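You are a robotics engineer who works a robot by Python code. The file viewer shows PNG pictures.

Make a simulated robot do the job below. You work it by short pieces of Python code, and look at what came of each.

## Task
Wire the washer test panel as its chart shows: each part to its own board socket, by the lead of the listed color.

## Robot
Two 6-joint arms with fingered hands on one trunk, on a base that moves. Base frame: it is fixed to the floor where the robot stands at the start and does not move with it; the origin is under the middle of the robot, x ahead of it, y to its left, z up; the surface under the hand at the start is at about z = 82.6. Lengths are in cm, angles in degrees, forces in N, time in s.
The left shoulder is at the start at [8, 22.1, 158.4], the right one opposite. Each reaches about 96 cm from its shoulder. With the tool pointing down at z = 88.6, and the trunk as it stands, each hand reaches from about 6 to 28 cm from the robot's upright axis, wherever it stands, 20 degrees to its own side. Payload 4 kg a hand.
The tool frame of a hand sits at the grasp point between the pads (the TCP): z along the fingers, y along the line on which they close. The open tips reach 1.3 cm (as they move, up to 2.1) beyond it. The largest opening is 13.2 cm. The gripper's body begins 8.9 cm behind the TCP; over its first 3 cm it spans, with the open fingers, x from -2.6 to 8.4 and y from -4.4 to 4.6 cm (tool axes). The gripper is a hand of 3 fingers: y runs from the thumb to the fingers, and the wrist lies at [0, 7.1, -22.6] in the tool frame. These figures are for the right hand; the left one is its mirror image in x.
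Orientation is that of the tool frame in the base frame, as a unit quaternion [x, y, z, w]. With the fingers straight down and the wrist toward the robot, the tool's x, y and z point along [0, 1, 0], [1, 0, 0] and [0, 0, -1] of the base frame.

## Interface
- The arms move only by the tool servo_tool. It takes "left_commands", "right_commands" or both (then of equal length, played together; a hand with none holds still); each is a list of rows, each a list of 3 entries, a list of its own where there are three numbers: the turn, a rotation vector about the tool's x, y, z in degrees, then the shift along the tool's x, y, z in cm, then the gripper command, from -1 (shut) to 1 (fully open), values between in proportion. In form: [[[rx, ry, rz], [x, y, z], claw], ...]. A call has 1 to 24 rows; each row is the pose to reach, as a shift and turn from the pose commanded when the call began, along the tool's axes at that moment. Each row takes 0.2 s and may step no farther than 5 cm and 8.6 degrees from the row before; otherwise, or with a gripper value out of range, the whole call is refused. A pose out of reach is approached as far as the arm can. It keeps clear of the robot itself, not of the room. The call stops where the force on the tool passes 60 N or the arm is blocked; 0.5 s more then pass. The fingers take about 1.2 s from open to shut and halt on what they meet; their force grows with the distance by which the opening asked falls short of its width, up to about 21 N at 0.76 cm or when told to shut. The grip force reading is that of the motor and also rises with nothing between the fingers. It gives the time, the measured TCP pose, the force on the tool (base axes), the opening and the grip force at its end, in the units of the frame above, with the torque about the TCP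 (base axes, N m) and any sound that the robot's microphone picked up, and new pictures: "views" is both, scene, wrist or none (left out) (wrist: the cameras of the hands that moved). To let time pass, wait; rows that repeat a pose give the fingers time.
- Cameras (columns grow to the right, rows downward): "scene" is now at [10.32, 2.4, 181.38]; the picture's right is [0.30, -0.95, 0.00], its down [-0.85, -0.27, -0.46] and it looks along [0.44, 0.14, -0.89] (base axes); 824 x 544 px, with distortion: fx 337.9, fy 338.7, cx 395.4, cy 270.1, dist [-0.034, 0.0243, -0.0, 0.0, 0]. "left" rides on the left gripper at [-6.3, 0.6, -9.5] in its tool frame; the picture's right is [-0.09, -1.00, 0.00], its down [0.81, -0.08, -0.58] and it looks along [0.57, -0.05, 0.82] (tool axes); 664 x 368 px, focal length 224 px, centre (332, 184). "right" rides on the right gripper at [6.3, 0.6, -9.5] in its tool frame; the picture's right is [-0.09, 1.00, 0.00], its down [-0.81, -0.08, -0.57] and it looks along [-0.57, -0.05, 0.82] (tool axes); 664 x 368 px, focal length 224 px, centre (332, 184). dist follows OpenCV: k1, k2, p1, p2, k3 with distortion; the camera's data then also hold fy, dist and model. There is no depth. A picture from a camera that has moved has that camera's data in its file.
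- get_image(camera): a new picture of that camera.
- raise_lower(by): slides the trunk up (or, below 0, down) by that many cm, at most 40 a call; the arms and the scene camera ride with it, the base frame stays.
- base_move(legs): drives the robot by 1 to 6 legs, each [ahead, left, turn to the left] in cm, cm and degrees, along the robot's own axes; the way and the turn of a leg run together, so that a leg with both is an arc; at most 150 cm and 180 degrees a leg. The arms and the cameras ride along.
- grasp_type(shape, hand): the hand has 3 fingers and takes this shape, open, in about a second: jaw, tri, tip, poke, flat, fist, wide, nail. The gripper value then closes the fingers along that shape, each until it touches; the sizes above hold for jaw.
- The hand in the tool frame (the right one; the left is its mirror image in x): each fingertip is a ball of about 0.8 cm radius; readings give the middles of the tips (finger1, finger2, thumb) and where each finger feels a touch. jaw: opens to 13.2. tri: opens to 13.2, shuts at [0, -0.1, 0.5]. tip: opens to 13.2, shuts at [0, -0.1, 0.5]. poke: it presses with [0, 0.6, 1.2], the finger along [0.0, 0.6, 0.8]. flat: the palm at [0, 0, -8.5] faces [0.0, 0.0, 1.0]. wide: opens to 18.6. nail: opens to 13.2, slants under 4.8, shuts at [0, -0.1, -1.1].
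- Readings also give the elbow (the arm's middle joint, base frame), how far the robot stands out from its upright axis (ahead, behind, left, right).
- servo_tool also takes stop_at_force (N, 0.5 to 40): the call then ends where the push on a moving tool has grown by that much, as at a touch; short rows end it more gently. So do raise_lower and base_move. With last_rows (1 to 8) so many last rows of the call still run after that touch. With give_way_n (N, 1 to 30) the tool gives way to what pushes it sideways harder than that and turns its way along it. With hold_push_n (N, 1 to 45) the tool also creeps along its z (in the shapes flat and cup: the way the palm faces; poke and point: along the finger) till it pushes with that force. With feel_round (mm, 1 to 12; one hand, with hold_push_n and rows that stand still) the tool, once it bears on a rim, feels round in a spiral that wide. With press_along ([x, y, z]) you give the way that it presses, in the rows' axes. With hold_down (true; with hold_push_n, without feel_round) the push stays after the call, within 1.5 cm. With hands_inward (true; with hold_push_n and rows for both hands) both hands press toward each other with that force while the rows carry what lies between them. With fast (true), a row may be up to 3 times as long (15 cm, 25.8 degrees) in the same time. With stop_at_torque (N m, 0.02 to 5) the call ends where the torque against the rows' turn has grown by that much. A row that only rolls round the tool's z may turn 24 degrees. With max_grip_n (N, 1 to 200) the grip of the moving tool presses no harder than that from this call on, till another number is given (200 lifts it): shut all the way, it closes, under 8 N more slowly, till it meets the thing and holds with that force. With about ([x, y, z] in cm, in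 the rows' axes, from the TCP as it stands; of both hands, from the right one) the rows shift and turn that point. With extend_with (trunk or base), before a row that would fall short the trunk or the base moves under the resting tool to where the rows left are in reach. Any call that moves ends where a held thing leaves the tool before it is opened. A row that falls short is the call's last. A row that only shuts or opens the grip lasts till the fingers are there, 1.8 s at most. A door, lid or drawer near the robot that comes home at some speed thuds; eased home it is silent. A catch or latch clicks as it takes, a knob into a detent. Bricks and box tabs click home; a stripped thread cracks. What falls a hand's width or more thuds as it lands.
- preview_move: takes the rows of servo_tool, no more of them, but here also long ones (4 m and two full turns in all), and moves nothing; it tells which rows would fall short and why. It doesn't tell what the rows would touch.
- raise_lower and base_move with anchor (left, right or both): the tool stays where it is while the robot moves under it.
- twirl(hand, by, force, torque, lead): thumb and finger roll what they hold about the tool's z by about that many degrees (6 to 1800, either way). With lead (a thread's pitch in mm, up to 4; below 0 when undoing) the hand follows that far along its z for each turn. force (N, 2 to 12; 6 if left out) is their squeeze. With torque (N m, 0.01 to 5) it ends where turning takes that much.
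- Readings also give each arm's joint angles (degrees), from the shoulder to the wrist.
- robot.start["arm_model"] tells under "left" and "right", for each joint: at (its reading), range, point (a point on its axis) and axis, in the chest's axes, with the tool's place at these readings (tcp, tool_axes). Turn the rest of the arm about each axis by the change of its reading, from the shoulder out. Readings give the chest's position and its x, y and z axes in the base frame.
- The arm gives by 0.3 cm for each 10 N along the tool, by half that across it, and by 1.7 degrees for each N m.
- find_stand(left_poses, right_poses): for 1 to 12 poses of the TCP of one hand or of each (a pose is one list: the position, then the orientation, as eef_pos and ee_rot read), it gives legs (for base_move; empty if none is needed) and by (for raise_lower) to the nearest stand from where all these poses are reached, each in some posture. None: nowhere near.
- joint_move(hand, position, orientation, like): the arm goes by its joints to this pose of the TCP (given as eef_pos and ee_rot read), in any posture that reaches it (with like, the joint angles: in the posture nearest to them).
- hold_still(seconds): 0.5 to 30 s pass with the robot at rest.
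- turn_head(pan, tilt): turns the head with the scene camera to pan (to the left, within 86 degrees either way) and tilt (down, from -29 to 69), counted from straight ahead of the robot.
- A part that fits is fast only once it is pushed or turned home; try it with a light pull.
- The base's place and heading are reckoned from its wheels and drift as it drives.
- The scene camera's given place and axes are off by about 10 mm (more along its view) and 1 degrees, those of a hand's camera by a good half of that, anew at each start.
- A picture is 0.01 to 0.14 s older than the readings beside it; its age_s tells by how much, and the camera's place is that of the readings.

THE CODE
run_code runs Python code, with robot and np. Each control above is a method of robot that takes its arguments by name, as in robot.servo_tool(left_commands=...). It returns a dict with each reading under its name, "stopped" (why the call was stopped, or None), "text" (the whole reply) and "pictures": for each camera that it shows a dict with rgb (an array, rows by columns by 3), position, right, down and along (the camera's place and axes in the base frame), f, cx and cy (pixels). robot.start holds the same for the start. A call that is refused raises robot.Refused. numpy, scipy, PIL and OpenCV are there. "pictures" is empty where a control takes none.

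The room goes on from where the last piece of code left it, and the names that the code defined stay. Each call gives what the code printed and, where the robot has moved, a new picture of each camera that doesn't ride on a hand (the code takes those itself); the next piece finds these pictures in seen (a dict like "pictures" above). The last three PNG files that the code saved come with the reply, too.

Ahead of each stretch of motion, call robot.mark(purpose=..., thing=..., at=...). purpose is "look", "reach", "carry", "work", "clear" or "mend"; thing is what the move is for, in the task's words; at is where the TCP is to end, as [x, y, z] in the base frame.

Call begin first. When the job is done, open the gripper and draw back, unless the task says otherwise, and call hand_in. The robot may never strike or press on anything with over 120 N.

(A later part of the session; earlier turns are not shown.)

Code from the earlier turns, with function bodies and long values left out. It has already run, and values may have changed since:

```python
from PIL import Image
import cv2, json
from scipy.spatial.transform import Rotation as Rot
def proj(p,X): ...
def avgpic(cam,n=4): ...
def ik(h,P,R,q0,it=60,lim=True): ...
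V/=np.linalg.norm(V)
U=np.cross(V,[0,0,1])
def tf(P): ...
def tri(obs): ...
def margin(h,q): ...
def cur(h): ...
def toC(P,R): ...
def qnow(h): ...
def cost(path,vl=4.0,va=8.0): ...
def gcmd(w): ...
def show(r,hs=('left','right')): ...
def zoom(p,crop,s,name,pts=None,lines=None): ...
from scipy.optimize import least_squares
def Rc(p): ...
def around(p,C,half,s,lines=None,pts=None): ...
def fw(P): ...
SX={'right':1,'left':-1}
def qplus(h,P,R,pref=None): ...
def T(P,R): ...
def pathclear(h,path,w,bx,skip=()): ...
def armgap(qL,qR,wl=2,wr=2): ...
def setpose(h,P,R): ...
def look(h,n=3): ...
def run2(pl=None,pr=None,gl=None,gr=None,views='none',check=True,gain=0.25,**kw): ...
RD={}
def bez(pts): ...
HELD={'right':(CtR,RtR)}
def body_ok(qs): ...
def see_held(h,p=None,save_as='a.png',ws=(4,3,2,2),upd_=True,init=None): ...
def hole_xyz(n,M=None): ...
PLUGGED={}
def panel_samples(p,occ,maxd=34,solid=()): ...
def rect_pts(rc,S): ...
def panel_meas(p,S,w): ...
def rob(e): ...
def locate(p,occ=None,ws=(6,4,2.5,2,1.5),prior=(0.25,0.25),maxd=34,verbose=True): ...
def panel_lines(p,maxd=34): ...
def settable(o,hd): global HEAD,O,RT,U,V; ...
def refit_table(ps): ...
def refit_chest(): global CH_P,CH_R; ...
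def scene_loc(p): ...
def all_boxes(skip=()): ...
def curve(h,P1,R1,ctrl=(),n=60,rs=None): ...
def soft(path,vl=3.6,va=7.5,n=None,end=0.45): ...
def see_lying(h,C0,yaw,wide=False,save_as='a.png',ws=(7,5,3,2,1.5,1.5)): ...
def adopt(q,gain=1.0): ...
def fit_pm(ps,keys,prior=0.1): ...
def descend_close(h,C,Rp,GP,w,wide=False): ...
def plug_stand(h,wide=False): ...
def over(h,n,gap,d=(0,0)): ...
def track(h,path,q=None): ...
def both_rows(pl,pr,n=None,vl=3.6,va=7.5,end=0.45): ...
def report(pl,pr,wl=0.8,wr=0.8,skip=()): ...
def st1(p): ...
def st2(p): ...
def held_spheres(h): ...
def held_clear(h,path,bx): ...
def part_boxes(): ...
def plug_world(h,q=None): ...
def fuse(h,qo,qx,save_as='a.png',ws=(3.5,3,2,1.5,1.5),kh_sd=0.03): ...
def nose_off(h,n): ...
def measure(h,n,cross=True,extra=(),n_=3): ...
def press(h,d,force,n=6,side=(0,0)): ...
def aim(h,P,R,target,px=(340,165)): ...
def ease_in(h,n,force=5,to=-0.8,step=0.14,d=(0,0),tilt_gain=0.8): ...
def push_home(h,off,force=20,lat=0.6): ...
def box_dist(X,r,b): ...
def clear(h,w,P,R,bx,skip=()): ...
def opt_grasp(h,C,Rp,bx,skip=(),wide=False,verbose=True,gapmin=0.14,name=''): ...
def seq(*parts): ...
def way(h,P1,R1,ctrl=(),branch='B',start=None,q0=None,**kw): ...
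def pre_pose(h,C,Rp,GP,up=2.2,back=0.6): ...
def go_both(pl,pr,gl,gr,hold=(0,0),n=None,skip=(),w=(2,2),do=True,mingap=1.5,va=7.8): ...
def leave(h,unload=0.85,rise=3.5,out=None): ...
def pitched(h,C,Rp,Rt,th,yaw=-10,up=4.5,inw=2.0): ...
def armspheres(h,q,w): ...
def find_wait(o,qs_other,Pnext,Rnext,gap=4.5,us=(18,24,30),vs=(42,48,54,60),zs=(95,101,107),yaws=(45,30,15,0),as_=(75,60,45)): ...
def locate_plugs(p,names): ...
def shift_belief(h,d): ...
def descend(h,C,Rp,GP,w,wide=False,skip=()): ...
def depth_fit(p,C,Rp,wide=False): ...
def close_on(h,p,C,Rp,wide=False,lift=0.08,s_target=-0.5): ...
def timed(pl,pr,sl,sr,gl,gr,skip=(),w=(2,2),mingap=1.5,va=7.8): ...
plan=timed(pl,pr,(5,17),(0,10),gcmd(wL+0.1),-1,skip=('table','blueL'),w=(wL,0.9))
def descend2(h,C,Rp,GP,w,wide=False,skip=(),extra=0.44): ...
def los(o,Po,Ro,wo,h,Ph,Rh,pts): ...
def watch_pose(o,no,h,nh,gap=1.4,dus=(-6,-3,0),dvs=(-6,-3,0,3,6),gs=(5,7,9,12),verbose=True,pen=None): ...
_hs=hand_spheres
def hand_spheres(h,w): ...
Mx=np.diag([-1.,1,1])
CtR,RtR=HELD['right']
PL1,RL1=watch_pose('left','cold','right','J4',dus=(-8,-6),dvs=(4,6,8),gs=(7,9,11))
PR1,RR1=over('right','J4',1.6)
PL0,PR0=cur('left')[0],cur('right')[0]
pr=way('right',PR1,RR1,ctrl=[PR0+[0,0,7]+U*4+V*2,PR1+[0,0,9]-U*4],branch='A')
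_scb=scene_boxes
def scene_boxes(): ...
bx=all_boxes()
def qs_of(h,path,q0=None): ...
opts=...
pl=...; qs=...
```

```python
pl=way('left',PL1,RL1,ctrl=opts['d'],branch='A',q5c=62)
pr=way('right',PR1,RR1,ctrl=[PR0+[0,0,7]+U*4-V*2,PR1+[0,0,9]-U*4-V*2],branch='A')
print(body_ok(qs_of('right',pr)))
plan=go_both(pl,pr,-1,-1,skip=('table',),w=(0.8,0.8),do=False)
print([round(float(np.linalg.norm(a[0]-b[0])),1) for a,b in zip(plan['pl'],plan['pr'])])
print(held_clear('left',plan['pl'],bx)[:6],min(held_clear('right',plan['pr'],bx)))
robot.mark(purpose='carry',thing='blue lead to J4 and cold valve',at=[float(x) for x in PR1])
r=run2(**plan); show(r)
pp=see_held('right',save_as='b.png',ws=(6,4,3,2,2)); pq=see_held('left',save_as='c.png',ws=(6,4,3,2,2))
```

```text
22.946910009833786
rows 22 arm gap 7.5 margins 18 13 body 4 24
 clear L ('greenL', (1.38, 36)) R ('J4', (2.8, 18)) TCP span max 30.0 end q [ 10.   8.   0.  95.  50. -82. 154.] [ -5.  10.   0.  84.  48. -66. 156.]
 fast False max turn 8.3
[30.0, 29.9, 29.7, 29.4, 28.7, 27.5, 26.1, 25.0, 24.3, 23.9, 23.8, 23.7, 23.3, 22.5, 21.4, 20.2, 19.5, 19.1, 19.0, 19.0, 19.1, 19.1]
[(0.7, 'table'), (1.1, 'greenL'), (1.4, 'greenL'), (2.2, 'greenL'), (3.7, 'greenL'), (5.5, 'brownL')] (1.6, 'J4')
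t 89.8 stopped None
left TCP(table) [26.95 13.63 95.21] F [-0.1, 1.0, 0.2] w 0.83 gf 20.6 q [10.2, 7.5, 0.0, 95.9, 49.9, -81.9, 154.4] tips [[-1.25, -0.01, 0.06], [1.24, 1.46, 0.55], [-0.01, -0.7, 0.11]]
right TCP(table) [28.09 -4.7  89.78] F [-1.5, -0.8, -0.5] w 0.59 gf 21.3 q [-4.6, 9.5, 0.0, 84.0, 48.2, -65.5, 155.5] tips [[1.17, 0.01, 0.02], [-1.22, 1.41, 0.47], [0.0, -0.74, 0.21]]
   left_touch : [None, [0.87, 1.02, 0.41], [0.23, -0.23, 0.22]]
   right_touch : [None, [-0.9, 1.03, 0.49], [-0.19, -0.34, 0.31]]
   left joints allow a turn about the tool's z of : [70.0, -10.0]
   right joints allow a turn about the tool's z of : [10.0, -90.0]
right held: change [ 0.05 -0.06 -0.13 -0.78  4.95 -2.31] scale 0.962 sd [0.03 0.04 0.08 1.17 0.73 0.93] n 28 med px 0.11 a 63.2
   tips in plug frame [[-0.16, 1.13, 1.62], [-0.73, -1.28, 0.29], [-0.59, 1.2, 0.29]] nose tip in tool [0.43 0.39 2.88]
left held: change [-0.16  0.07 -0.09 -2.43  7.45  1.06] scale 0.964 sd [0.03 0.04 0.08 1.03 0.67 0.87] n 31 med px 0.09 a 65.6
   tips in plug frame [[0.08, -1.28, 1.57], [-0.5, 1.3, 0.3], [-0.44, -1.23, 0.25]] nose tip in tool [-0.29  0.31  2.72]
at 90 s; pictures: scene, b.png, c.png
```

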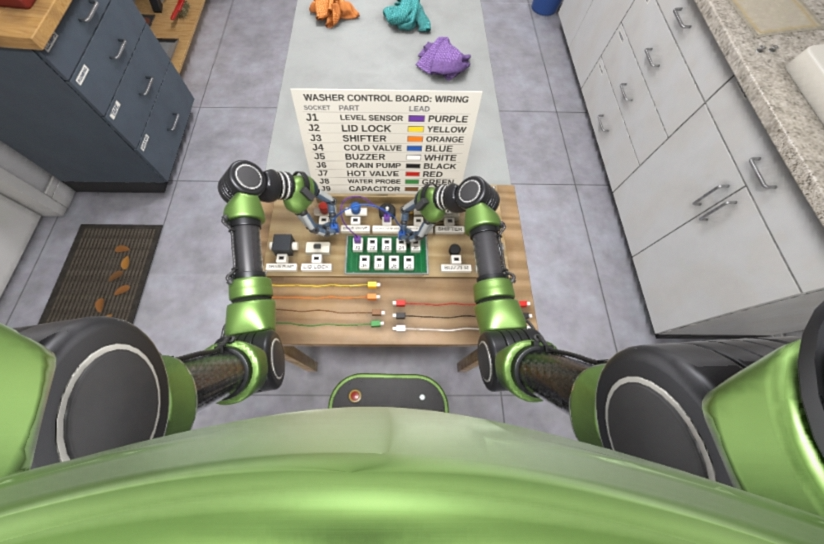

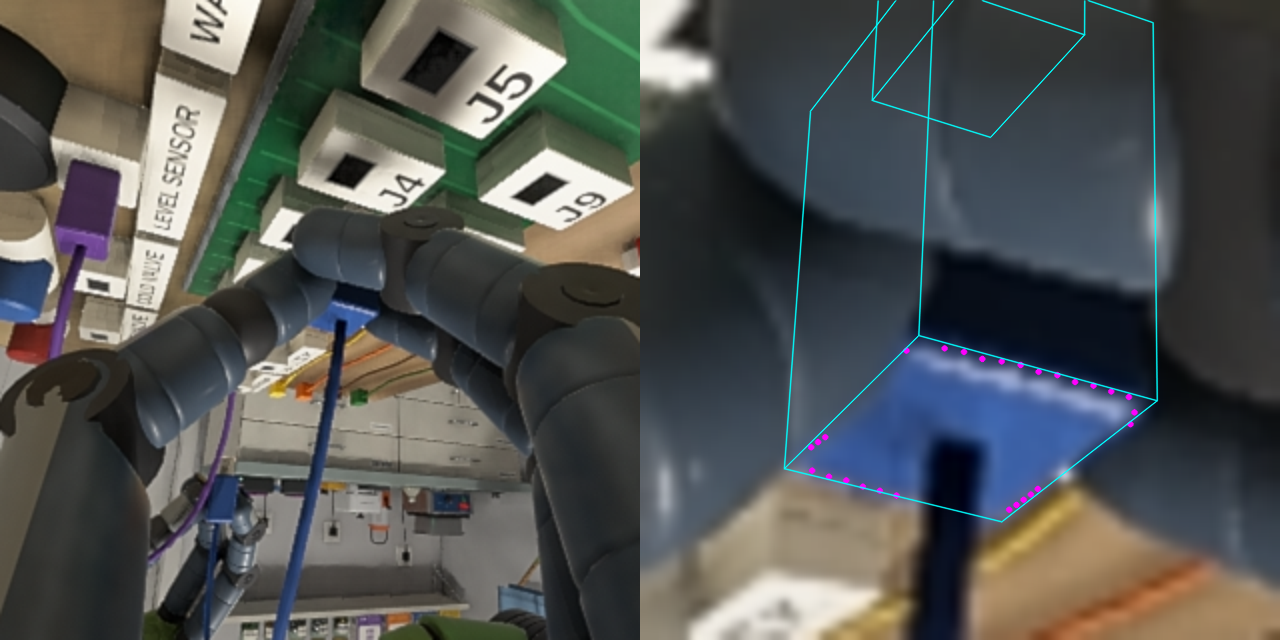

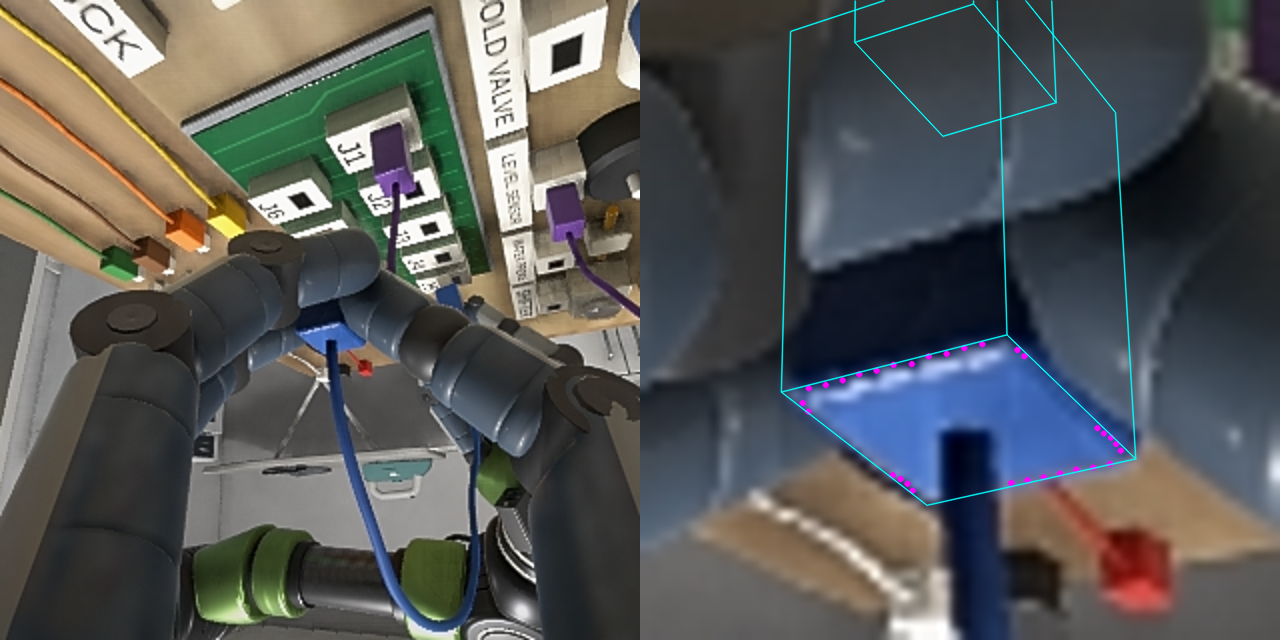

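```python
qo,qx,off=measure('right','J4')
Image.fromarray(np.vstack([qx[0]['rgb'],qo['rgb']])).resize((996,1104)).save('b.png')
SAVE={'blue_L':qx[0],'blue_R':qo}
```

```text
right fused: change [ 0.01 -0.06 -0.   -0.4  -1.62 -2.09] k [0.954, 1.025] a 61.8 cross pts [63] tips [[-0.17, 1.17, 1.64], [-0.7, -1.25, 0.31], [-0.64, 1.24, 0.32]]
nose against J4 [-0.15  0.15  1.5 ] tilt [3.61 4.58 1.1 ]
at 90 s; pictures: a.png, b.png
```

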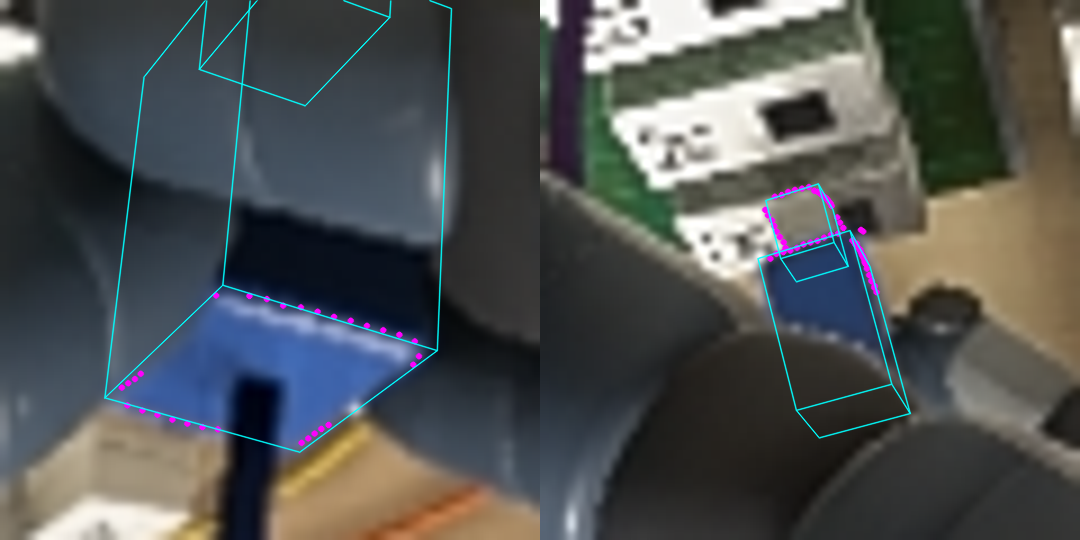

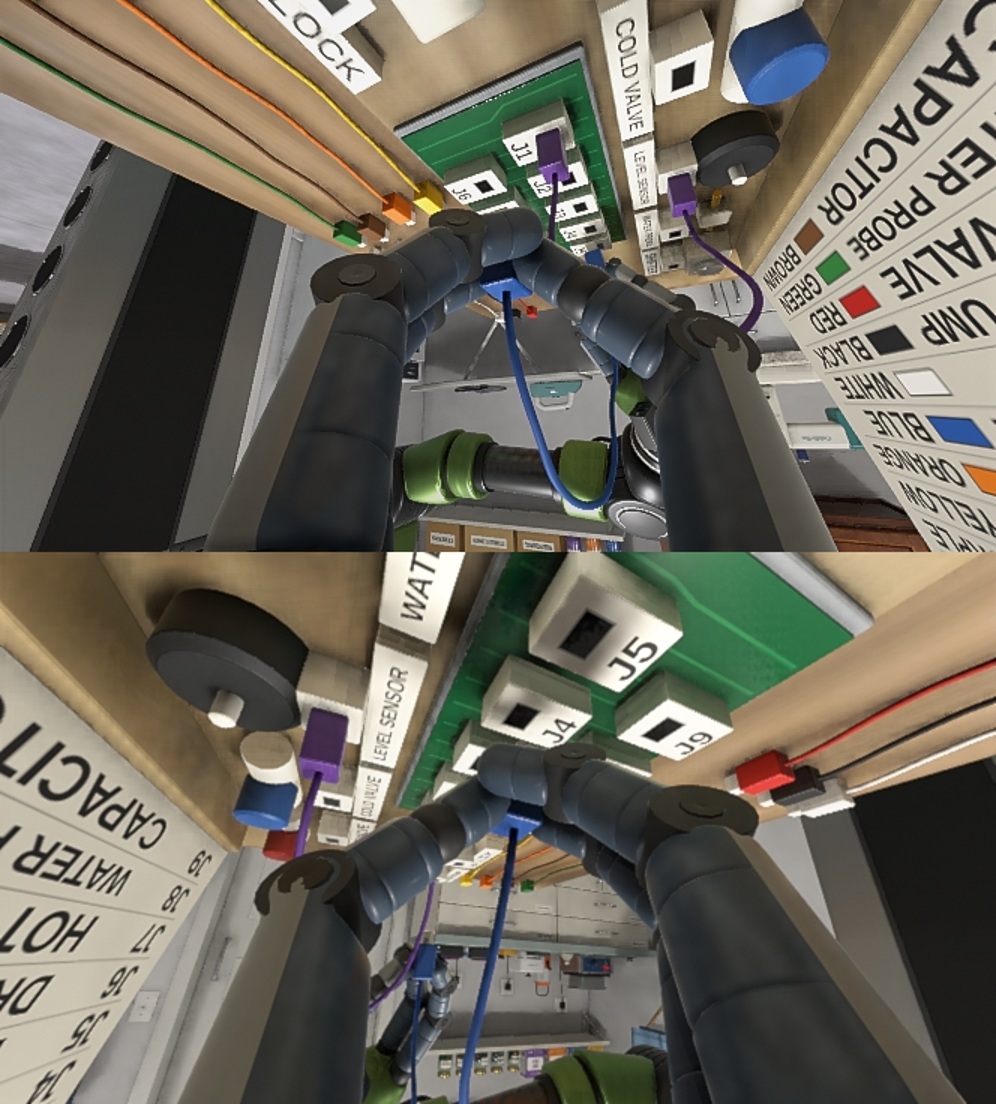

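```python
robot.mark(purpose='work',thing='blue plug into J4',at=[float(x) for x in over('right','J4',-0.9)[0]])
r=ease_in('right','J4')
qo,qx,off=measure('right','J4')
```

```text
rows 12 | stopped in row 12 (rig F [0.4, 1.0, -0.1] heard None
right fused: change [-0.03  0.01 -0.06  2.15  3.58 -0.52] k [0.949, 1.002] a 65.5 cross pts [101] tips [[-0.26, 1.22, 1.64], [-0.67, -1.25, 0.37], [-0.64, 1.23, 0.29]]
nose against J4 [-0.03  0.13 -0.33] tilt [ 4.16  1.26 -1.89]
at 93 s; pictures: scene, a.png
```

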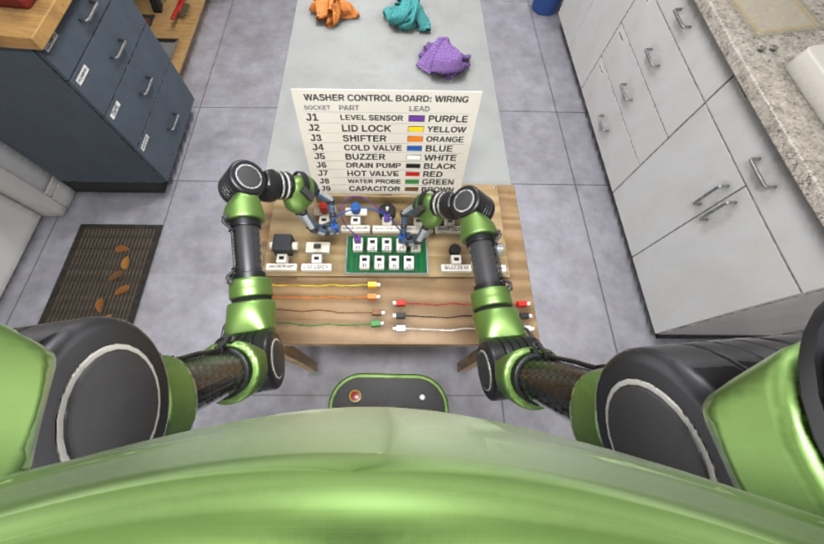

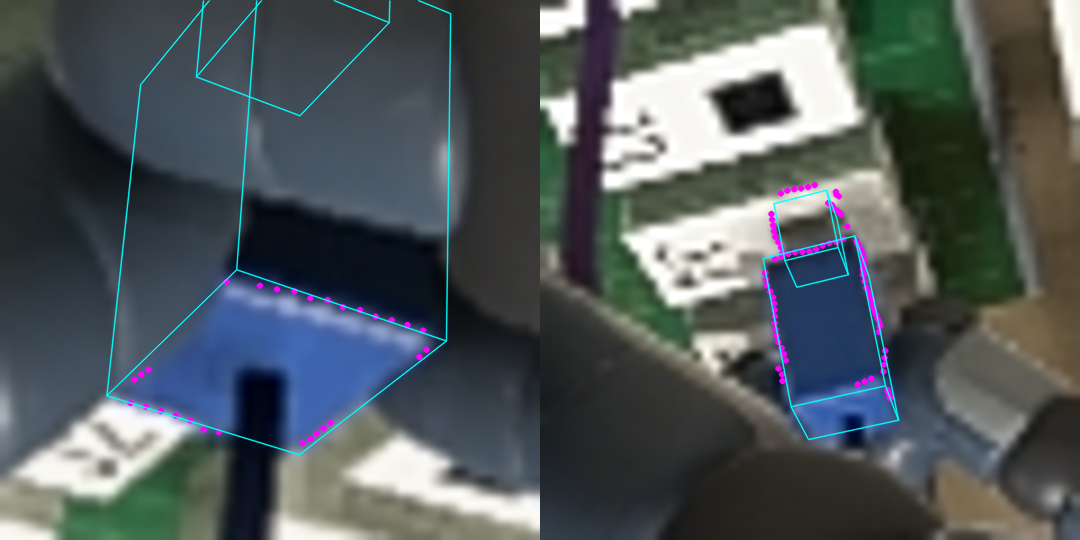

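```python
r=push_home('right',off); print(r['text'][:300])
pL=look('left'); Image.fromarray(around(pL,fw(hole_xyz('J4')+[0,0,1]),30,12)).save('a.png')
```

```text
push:  F [-1.2, 0.6, 16.3] heard snap tips [[1.17, 0.01, 0.02], [-1.22, 1.41, 0.47], [0.0, -0.74, 0.21]] touch [None, [-0.82, 0.97, 0.4], [-0.2, -0.33, 0.24]]
t: 94.8
left_eef_pos: [78.47, 19.19, 95.03]
left_ee_rot: [-0.359, 0.89, -0.147, -0.241]
left_contact_force: [-0.1, 0.0, 0.1]
left_ft_torque: [0.01, 0.01, -0.01]
left_gripper_width: 0.78
left_gripper_force: 21.4
left_shape: jaw
left_fingertips: [[-1.25, -0.01, 0.06], [1.24, 1.46, 0.55], [0.01, -0.83,
at 95 s; pictures: scene, a.png
```

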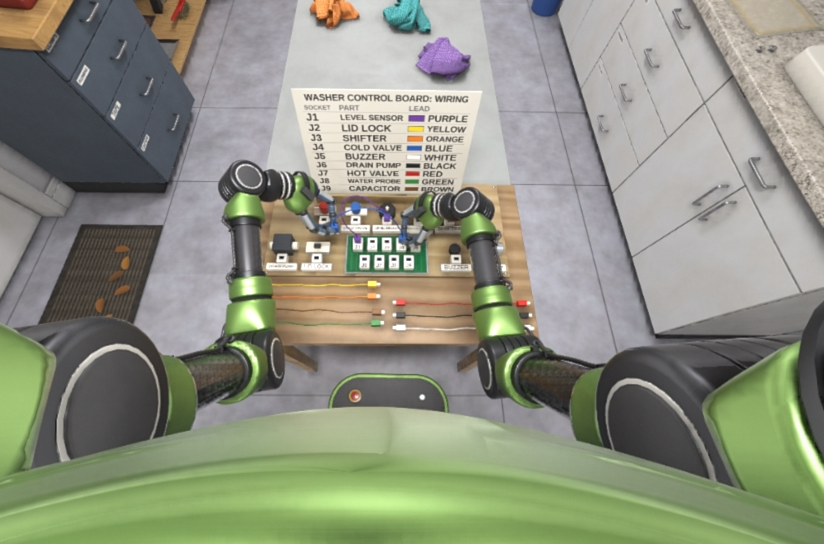

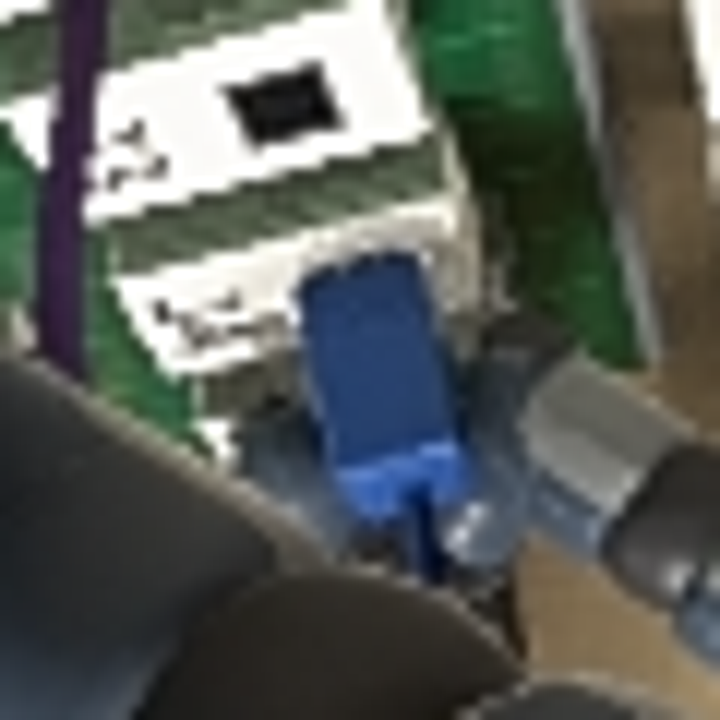

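```python
PLUGGED['J4']='blue'; bx=all_boxes(); setpose('right',*RD['right'])
from scipy.interpolate import CubicSpline
from scipy.spatial import cKDTree
HUE=dict(purple=(128,150,70,25),blue=(103,118,110,25),green=(55,75,110,25),yellow=(21,32,120,90),orange=(8,17,150,110),red=(175,184,140,50),brown=(5,14,110,30))
def colour_px(p,col):
    hsv=cv2.cvtColor(p['rgb'].astype(np.uint8),cv2.COLOR_RGB2HSV).astype(int); a,b,s,v=HUE[col]; hh=hsv[...,0]; hh=np.where(hh<10,hh+180,hh) if b>180 else hh
    return np.argwhere((hh>=a)&(hh<=b)&(hsv[...,1]>s)&(hsv[...,2]>v))[:,::-1].astype(float)
def arch(A,B,x=None,n=61,L=30.2,tA=(0,0,1),tB=(0,0,1)):
    k=7; s=np.linspace(0,1,k+2)
    if x is None:
        d=np.linalg.norm(B-A); hgt=np.sqrt(max(L*L-d*d*1.2,1))/2.35
        return np.array([A+(B-A)*(0.5-0.5*np.cos(np.pi*t))+np.array([0,0,hgt*np.sin(np.pi*t)]) for t in s[1:-1]]).ravel()
    return CubicSpline(s,np.vstack([A,x.reshape(-1,3),B]),bc_type=((1,np.array(tA)*L),(1,-np.array(tB)*L)))(np.linspace(0,1,n))
def fit_cord(col,A,B,pics,x0=None,L=30.2,name='a.png'):
    x=arch(A,B) if x0 is None else x0; PX=[colour_px(p,col) for p in pics]
    for gate in(60,30,12,6):
        sel=[]
        for p,px in zip(pics,PX):
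            X=np.array([fw(c) for c in arch(A,B,x,n=201)]); uv=proj(p,X); g=gate*(0.4 if 'hand' not in p else 1)
            d,i=cKDTree(uv).query(px) if len(px) else (np.zeros(0),np.zeros(0,int)); k=(d<g)&(i>6)&(i<194); q=px[k]; sel.append(q[::max(1,len(q)//60)])
        def res(x):
            c=arch(A,B,x,n=201); X=c@RT.T+fw([0,0,0]); o=[]
            for p,q in zip(pics,sel):
                if len(q): o.append(rob(cKDTree(proj(p,X)).query(q)[0]/(gate/6))*0.5)
            c=c[::10]; ds=np.linalg.norm(np.diff(c,axis=0),axis=1); o+=[(ds-L/20)*6,np.diff(c,2,axis=0).ravel()*2.0]
            return np.concatenate(o)
        x=least_squares(res,x,diff_step=1e-3,max_nfev=40).x
    c=arch(A,B,x); ims=[]
    for p in pics:
        uv=proj(p,np.array([fw(v) for v in c])); im=p['rgb'].astype(np.uint8).copy()
        for u,v in uv: cv2.circle(im,(int(u),int(v)),1,(0,255,255),-1)
        ims.append(im if im.shape[1]==664 else cv2.resize(im[150:334,222:554],(664,368)))
    if name: Image.fromarray(np.vstack(ims)).save(name)
    return c,x
Sx=scene_loc(avgpic('scene',3))
top=lambda n:hole_xyz(n)+[0,0,2.3]
cP,xP=fit_cord('purple',top('J1'),top('level'),[SAVE['blue_L'],SAVE['blue_R'],Sx])
print(cP[::4].round(1))
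```

```text
[[27.5  8.  87.8]
 [27.4  8.4 89.8]
 [27.3  9.1 91.6]
 [27.3 10.  93.4]
 [27.8 10.7 95.2]
 [28.9 10.9 96.9]
 [30.4 10.5 98. ]
 [32.1  9.6 98.3]
 [33.6  8.5 97.8]
 [34.7  7.1 96.8]
 [35.3  5.6 95.6]
 [35.4  4.1 94.3]
 [35.   2.8 92.9]
 [34.5  1.6 91.4]
 [34.4  0.5 89.7]
 [34.4  0.  87.8]]
at 95 s; pictures: a.png
```

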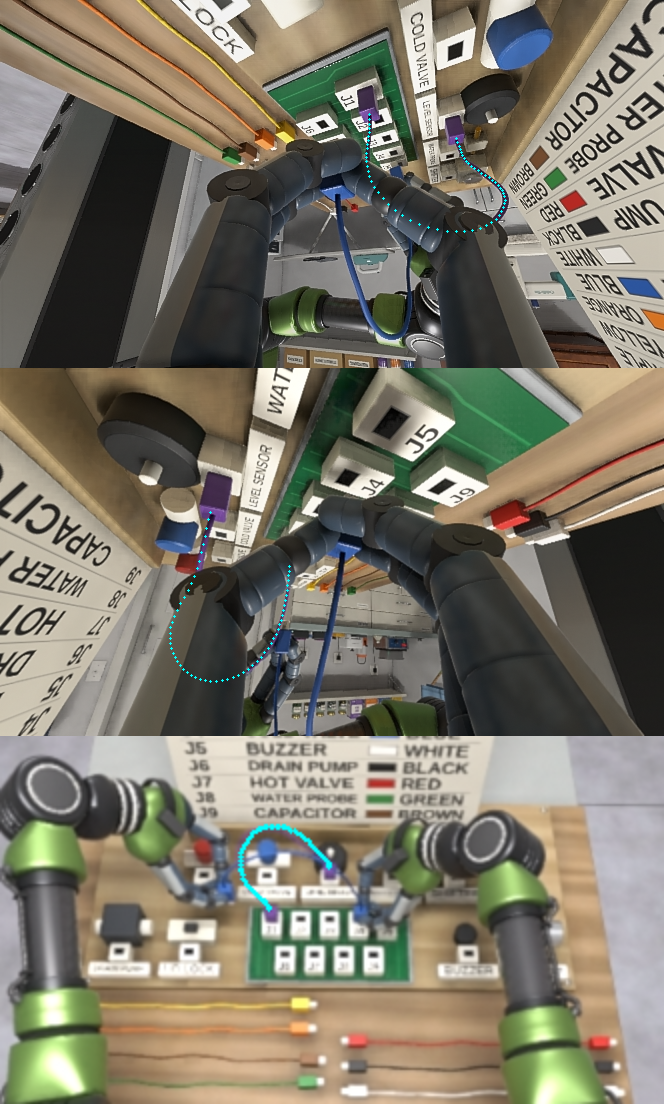

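```python
CORD={'purple':cP}
def cord_clear(h,w,path,cords=None,held=False):
    S=hand_spheres(h,w); S=np.vstack([S,held_spheres(h)]) if held else S; out=[]
    for P,R in path:
        Pt,Rt=T(P,R); X=Pt+S[:,:3]@Rt.T; best=(9.0,'',0)
        for n,c in CORD.items():
            if cords and n not in cords: continue
            d=np.linalg.norm(X[:,None]-c[None],axis=2).min(1)-S[:,3]-0.13; best=min(best,(round(float(d.min()),1),n,int(d.argmin())))
        out.append(best)
    return out
def watch_free(o,h,nh,start,gap=1.3,w=4.5,dus=(-4,0,4),dvs=(1,4,7),dzs=(5,8),pxs=((340,165),(340,120),(335,290)),verbose=True):
    Ph,Rh=over(h,nh,gap); qh=qplus(h,Ph,Rh); base=fw(hole_xyz(nh)+[0,0,gap]); pts=[base+[0,0,-gap+0.1],base+[0,0,0.1],base+[0,0,1.5]]; res=[]; P0,R0=start; q0=qnow(o)
    for du in dus:
      for dv in dvs:
        for dz in dzs:
          P=P0+U*du-V*SX[o]*dv+[0,0,dz]
          for px in list(pxs)+[None]:
            R=aim(o,P,R0,base,px) if px else R0; q,e=ik(o,*toC(P,R),q0,lim=False)
            if margin(o,q)<4 or q[5]*q0[5]<0: continue
            m,uv,L=los(o,P,R,w,h,Ph,Rh,pts); ag=armgap(*((q,qh) if o=='left' else (qh,q)),*((w,1) if o=='left' else (1,w))); ang=np.degrees(Rot.from_matrix(R0.T@R).magnitude())
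            cl=clear(o,w,*T(P,R),bx)[0][1][0]; cc=cord_clear(o,w,[(P,R)])[0][0]
            c=L*0.3+0.12*np.linalg.norm([du,dv,dz])+0.05*ang+20*max(0,0.3-m)+5*max(0,3-ag)+5*max(0,2-cl)+2*max(0,1-cc)+(50 if not(60<uv[0]<604 and 30<uv[1]<338) else 0)
            res.append((round(c,1),du,dv,dz,px,round(m,2),uv.round(0).tolist(),round(L,1),round(ag,1),round(ang),cl,cc,round(margin(o,q)),P,R))
    res.sort(key=lambda x:x[0])
    if verbose:
        for x in res[:3]: print([float(v) if isinstance(v,np.floating) else v for v in x[:13]])
    return res[0][13],res[0][14]
a0,a1=leave('right')
Po,Ro=watch_free('right','left','cold',a0)
PL1,RL1=over('left','cold',1.3); PL0=cur('left')[0]
pl=curve('left',PL1,RL1,ctrl=[PL0+V*4+U*2-[0,0,2],PL1+V*6+[0,0,0.8]])
print(cord_clear('left',0.8,pl[::6],held=True)); print(pathclear('left',pl[::6],0.8,bx)); print(held_clear('left',pl[::6],bx))
print(cord_clear('left',0.8,[over('left','cold',-0.9)]),clear('left',0.8,*T(*over('left','cold',-0.9)),bx)[:4])
```

```text
[8.7, 0, 1, 5, None, 0.31, [230.0, 159.0], 27.1, 12.7, 0, 4.4, 5.9, 14]
[9.1, -4, 1, 5, None, 0.77, [188.0, 147.0], 27.7, 13.9, 0, 4.55, 8.6, 13]
[9.5, 0, 1, 8, None, 0.76, [238.0, 136.0], 28.6, 13.7, 0, 6.91, 7.5, 10]
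[(1.4, 'purple', 41), (2.4, 'purple', 61), (3.1, 'purple', 61), (3.8, 'purple', 61), (4.4, 'purple', 0), (4.8, 'purple', 0), (5.1, 'purple', 2), (5.1, 'purple', 5), (4.9, 'purple', 9), (4.1, 'purple', 13), (3.0, 'purple', 15)]
[('plJ1', (7.77, 36)), ('Plid', (7.72, 18)), ('Plid', (7.24, 18)), ('Plid', (6.94, 18)), ('chart4', (5.83, 47)), ('chart4', (4.67, 47)), ('chart3', (3.59, 47)), ('chart3', (2.54, 47)), ('chart3', (1.7, 47)), ('chart4', (0.81, 57)), ('chart4', (0.59, 57))]
[(6.2, 'plJ1'), (6.3, 'plJ1'), (6.1, 'Plid'), (5.5, 'Plid'), (5.3, 'Plid'), (4.7, 'hot'), (4.1, 'hot'), (3.6, 'lcold'), (2.5, 'cold'), (1.6, 'cold'), (1.3, 'cold')]
[(3.7, 'purple', 56)] [('Pcold', (-0.44, 39)), ('chart3', (0.16, 57)), ('cold', (0.38, 18)), ('chart4', (0.57, 57))]
at 95 s; pictures: none, as the robot has not moved
```

```python
def draw_spheres(p,h,P,R,w,idx=None,crop=None,s=4):
    S=hand_spheres(h,w); im=zoom(p,crop,s,None)
    for i in (idx or range(len(S))):
        X=P+R@S[i,:3]; uv=proj(p,X)[0]; d=(X-p['position'])@p['along']; cv2.circle(im,(int((uv[0]+.5-crop[0])*s),int((uv[1]+.5-crop[1])*s)),int(S[i,3]*p['f']/d*s),(0,255,255),1,cv2.LINE_AA)
    return im
Sx=scene_loc(avgpic('scene',6))
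ims=[draw_spheres(Sx,'left',*cur('left'),0.8,[54,55,56,57,58,47,41,36],(250,150,370,250),6),draw_spheres(Sx,'right',*cur('right'),0.8,[54,55,56,57,58,47,41,36],(390,160,510,260),6)]
Image.fromarray(np.hstack(ims)).save('a.png')
q=SAVE['blue_L']; q2=SAVE['blue_R']
ang=np.linspace(0,2*np.pi,25); ring=[fw([37.9+1.2*np.cos(a),9+1.2*np.sin(a),87.6]) for a in ang]
def lines_of(p,X): uv=proj(p,np.array(X)); return list(zip(uv[:-1],uv[1:]))
Image.fromarray(np.hstack([zoom(q,(430,0,570,110),5,None,None,lines_of(q,ring)),zoom(q2,(120,110,260,220),5,None,None,lines_of(q2,ring))])).save('b.png')
# chart outline
ch=lambda v,z:fw([42.2+0.205*(z-92.7),v,z])
L_=lines_of(Sx,[ch(-21,85),ch(21,85),ch(21,117),ch(-21,117),ch(-21,85)])
zoom(ps:=Sx,(270,70,510,230),4,'c.png',None,L_)
```

```text
at 95 s; pictures: a.png, b.png, c.png
```

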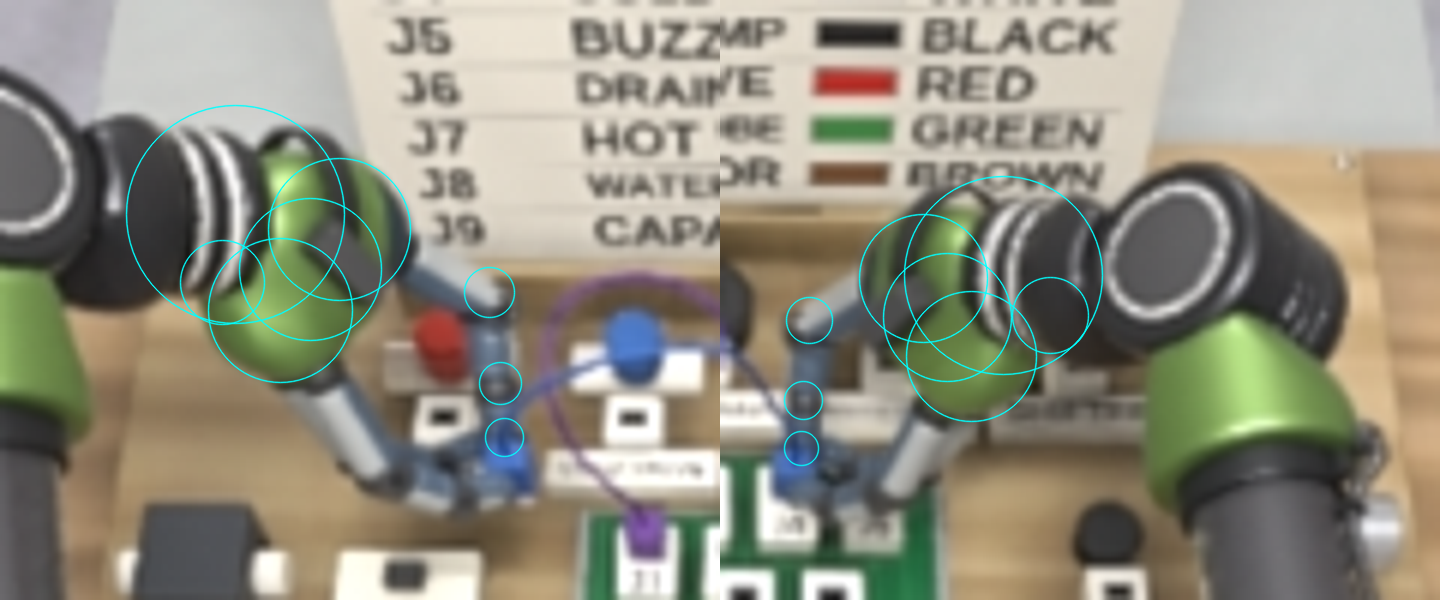

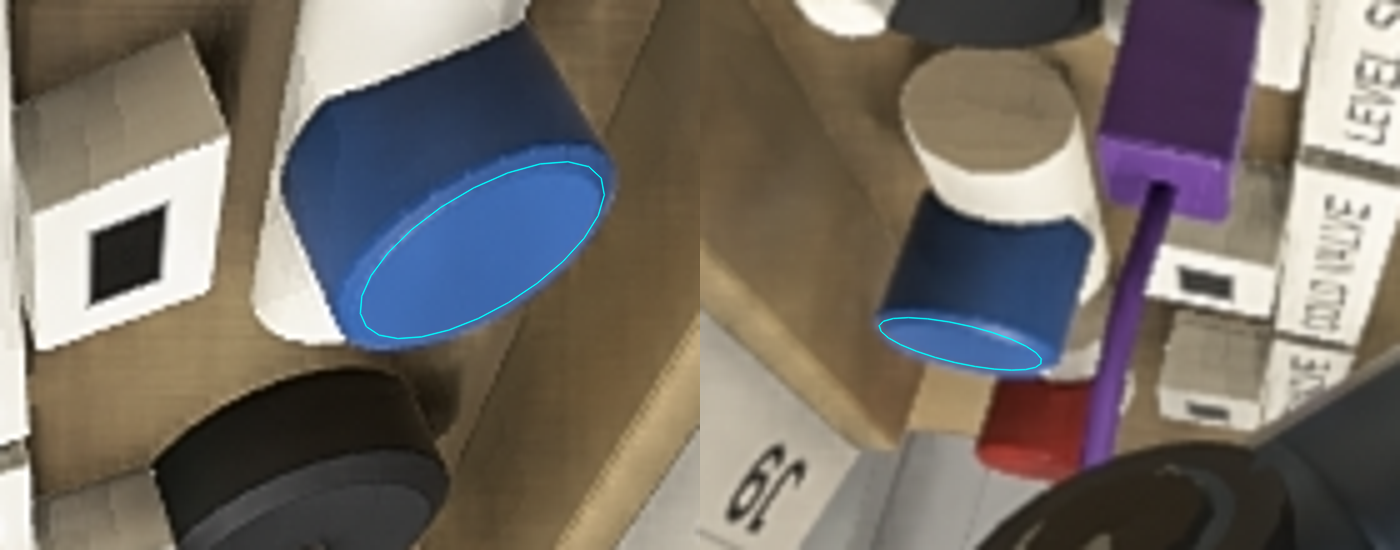

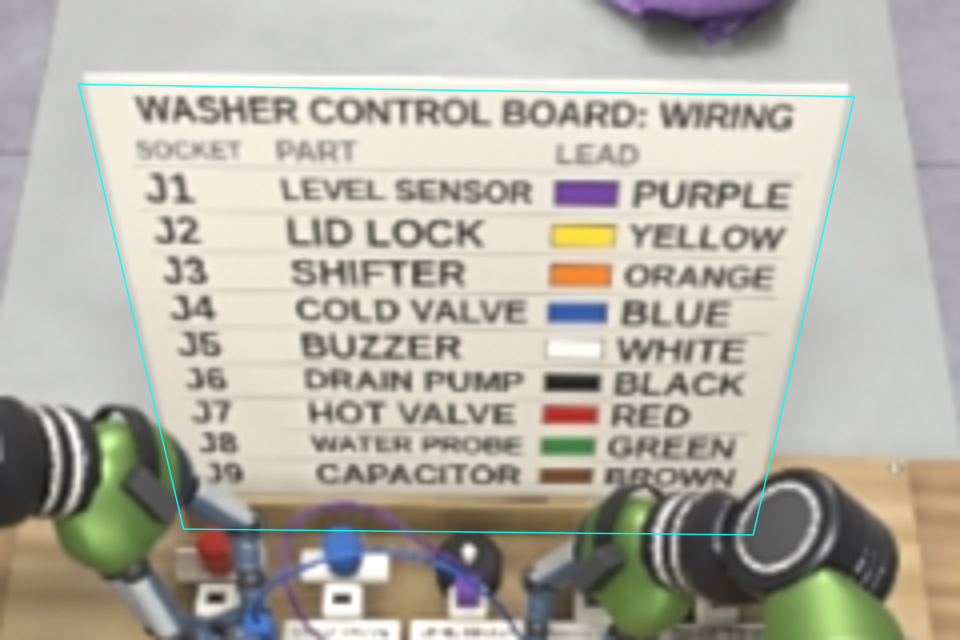

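```python
Lp=[(806,239),(833,267),(859,302),(888,340),(919,382),(959,431)]; Sp=[(566,476),(568,446),(570,414),(572,382),(574,348),(577,313)]
pts=[]
for a,b in zip(Lp,Sp):
    o=tri([(q,(a[0]+.5)/1.5-.5,(a[1]+.5)/1.5-.5),(Sx,270+(b[0]+.5)/4-.5,70+(b[1]+.5)/4-.5)]); X=o[0] if isinstance(o,tuple) else o; pts.append(tf(X)); print(tf(X),'model U',round(42.2+0.205*(X[2]-92.7),2))
pts=np.array(pts); print(np.polyfit(pts[:,2]-92.7,pts[:,0],1))
```

```text
[42.53 -6.94 89.19] model U 41.48
[43.31 -6.94 91.63] model U 41.98
[43.84 -6.92 94.35] model U 42.54
[44.36 -6.89 97.  ] model U 43.08
[44.87 -6.87 99.64] model U 43.62
[ 45.45  -6.86 102.31] model U 44.17
[ 0.21 43.42]
at 95 s; pictures: none, as the robot has not moved
```

```python
def scene_boxes():
    b={k:v for k,v in _scb().items() if not k.startswith('chart')}
    b['chart0']=((41.3,-21,0),(50,21,87.5))
    for i,z in enumerate(np.arange(87.5,118,2.0)): b['chart%d'%(i+1)]=((43.2+0.205*(z-92.7),-21,0),(50,21,z+2))
    return b
bx=all_boxes()
pR_=look('right',4); pL=look('left',4)
idx=[36,39,41,44,47,0,5,11,18,23]
ims=[draw_spheres(pL,'left',*cur('left'),0.8,idx,(232,114,502,294),4),draw_spheres(SAVE['blue_R'],'left',*SAVE['blue_L']['tcp'],0.8,idx,(250,245,340,335),8)]
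Image.fromarray(np.hstack(ims)).save('a.png')
Image.fromarray(np.hstack([zoom(SAVE['blue_R'],(250,245,340,335),8,None),zoom(pL,(360,125,450,215),8,None)])).save('b.png')
```

```text
at 95 s; pictures: a.png, b.png
```

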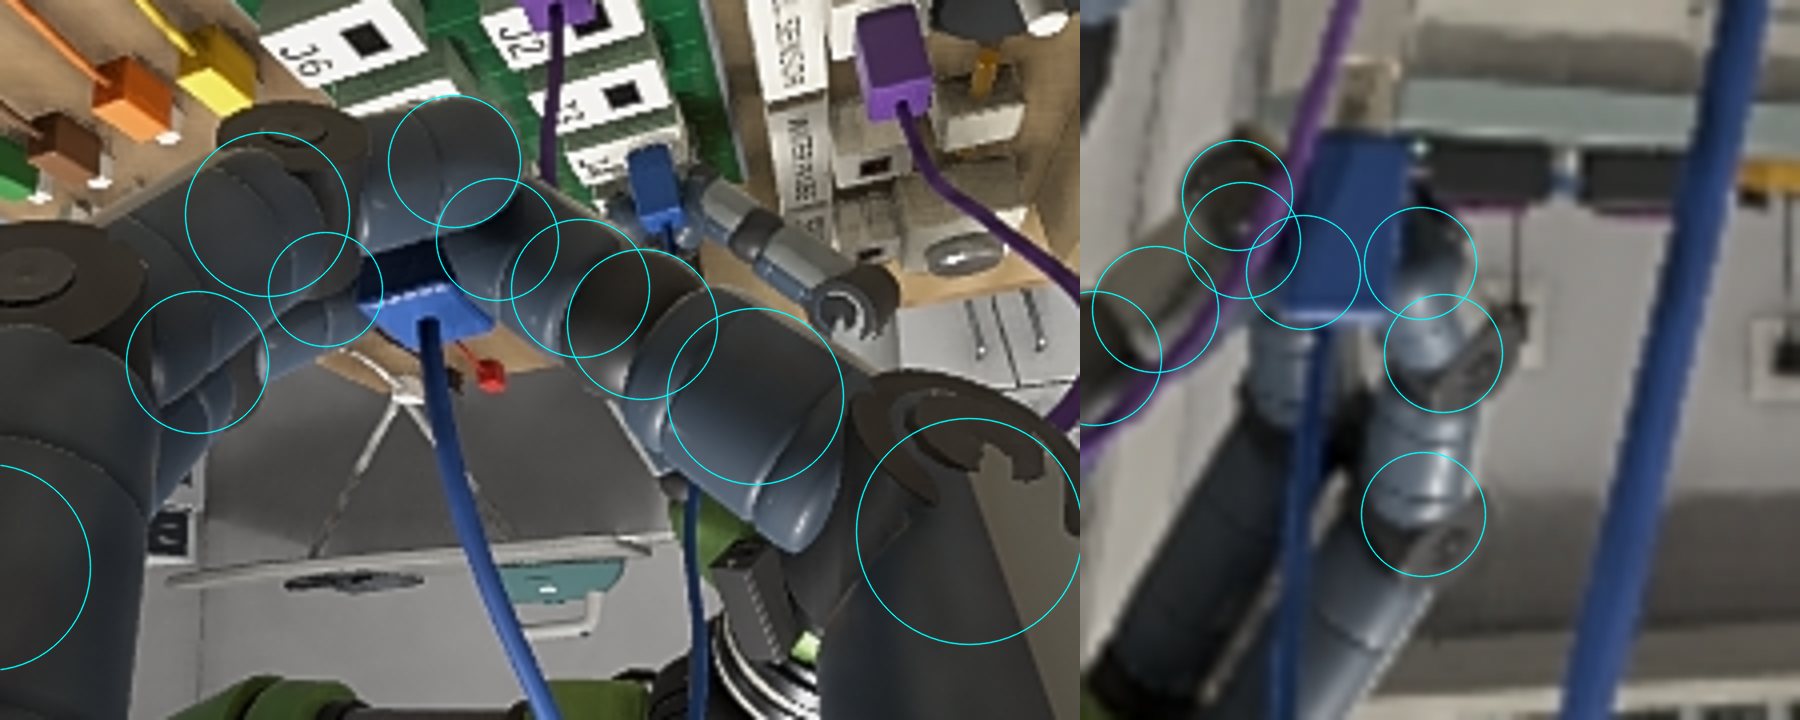

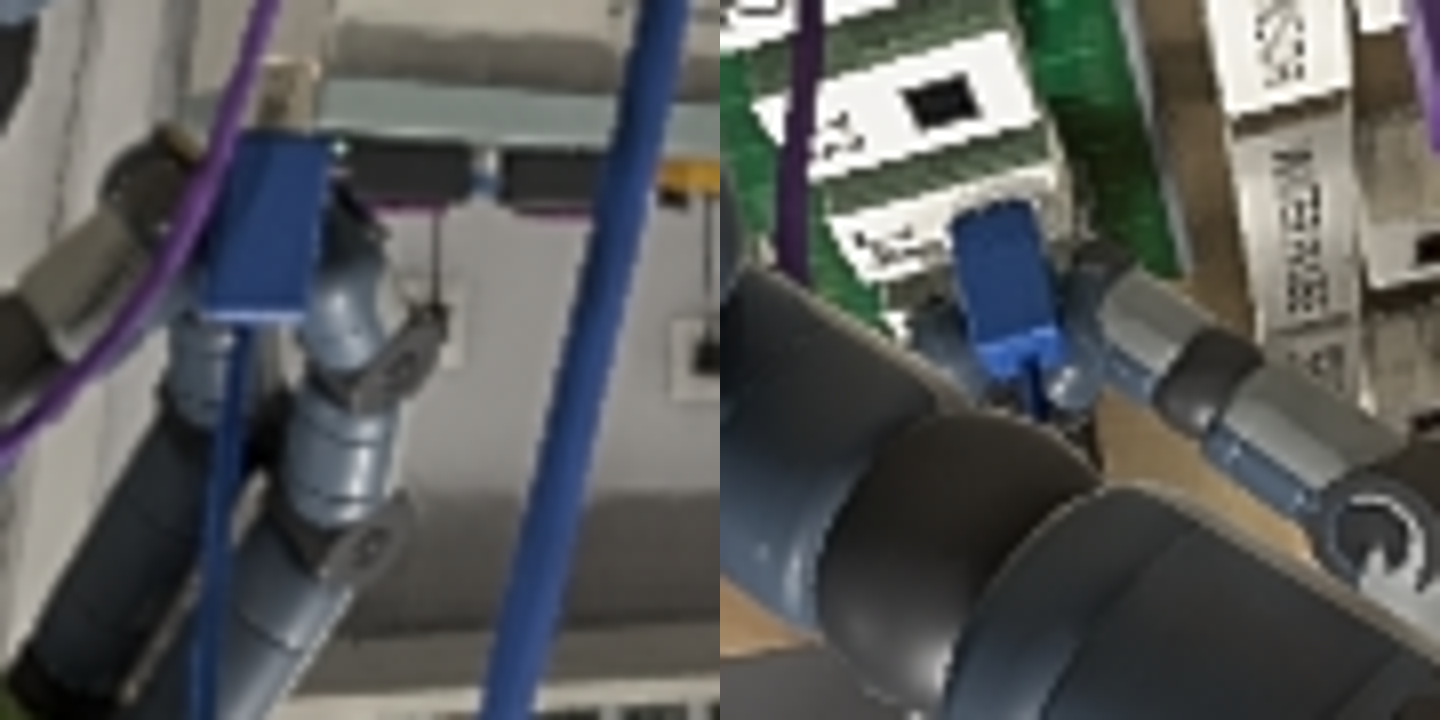

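```python
_pb=part_boxes
def part_boxes():
    b=_pb()
    for n,v in(('Phot',18),('Pcold',9)):
        b[n]=((36.5,v-0.6,0),(39.2,v+0.6,87.6)); b[n+'2']=((36.85,v-1.35,0),(38.85,v+1.35,87.6))
    return b
bx=all_boxes()
a0,a1=leave('right')
Po,Ro=watch_free('right','left','cold',a0,w=2.0,dus=(-2,0,2),dvs=(0,1,3),dzs=(4,6))
f_=bez([a0[0],a1[0],Po]); rv=Rot.from_matrix(a0[1].T@Ro).as_rotvec(); pr=[(f_(s),a0[1]@Rot.from_rotvec(rv*s*s).as_matrix()) for s in np.linspace(0,1,31)]
PL1,RL1=over('left','cold',1.2); PL0=cur('left')[0]
pl=curve('left',PL1,RL1,ctrl=[PL0+V*2+U*3-[0,0,1],PL1+V*3.5-U*0.5+[0,0,1.8]])
print(min(cord_clear('left',0.8,pl[::3],held=True)),min(held_clear('left',pl[::3],bx)))
plan=timed(pl,pr,(1,11),(4,11),-1,lambda i:-1 if i==0 else gcmd(1.9),skip=('plJ4','J4'),w=(0.8,1.9))
robot.mark(purpose='carry',thing='blue plug to cold valve',at=[float(x) for x in PL1])
r=run2(**plan); show(r)
pq=see_held('left',save_as=None); qo,qx,off=measure('left','cold')
Image.fromarray(np.vstack([qo['rgb'],qx[0]['rgb']])).resize((996,1104)).save('b.png')
```

```text
[8.2, 0, 0, 4, None, 0.48, [228.0, 163.0], 25.7, 12.3, 0, 2.71, 5.8, 14]
[8.3, -2, 0, 4, None, 0.77, [206.0, 157.0], 26.0, 12.9, 0, 3.16, 7.1, 13]
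[8.5, 0, 1, 4, None, 0.36, [228.0, 167.0], 26.6, 13.2, 0, 3.3, 6.5, 15]
(1.4, 'purple', 41) (1.2, 'cold')
rows 11 arm gap 12.4 margins 17 14 body 50 65
 clear L ('Pcold2', (0.9, 18)) R ('J5', (0.56, 18)) TCP span max 20.4 end q [  2.  20.   0.  72.  44. -69. 148.] [ -6.   7.   0.  91.  44. -65. 158.]
 fast False max turn 1.0 gaps [16.9, 17.0, 17.1, 16.9, 16.6, 16.1, 15.4, 14.6, 13.8, 13.1, 12.4]
t 97.5 stopped None
left TCP(table) [35.08  9.65 89.33] F [0.0, -0.7, -0.2] w 0.78 gf 21.2 q [1.5, 19.8, 0.0, 72.2, 43.2, -69.0, 148.4] tips [[-1.25, -0.01, 0.06], [1.24, 1.46, 0.55], [0.01, -0.83, 0.14]]
right TCP(table) [28.18 -5.   91.97] F [0.4, 1.0, -0.4] w 1.92 gf 0.1 q [-5.9, 7.3, 0.0, 90.6, 43.8, -64.8, 157.6] tips [[1.19, 1.76, 0.54], [-1.21, 1.69, 0.51], [-0.06, -1.69, 0.33]]
   left_touch : [None, [0.92, 0.89, 0.48], [0.21, -0.29, 0.2]]
   left joints allow a turn about the tool's z of : [90.0, -20.0]
   right joints allow a turn about the tool's z of : [10.0, -90.0]
left held: change [-0.01 -0.03 -0.03  1.08  1.41  2.25] scale 0.969 sd [0.04 0.04 0.08 1.09 0.72 1.  ] n 29 med px 0.15 a 67.3
   tips in plug frame [[0.0, -1.22, 1.63], [-0.44, 1.35, 0.29], [-0.47, -1.28, 0.2]] nose tip in tool [-0.2   0.31  2.74]
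left fused: change [ 0.05  0.05 -0.05  0.63 -2.49  0.05] k [0.971, 1.052] a 64.9 cross pts [96] tips [[0.02, -1.25, 1.69], [-0.48, 1.31, 0.35], [-0.51, -1.32, 0.28]]
nose against cold [-0.09 -0.12  1.24] tilt [ 1.15  2.47 -1.74]
at 98 s; pictures: scene, a.png, b.png
```

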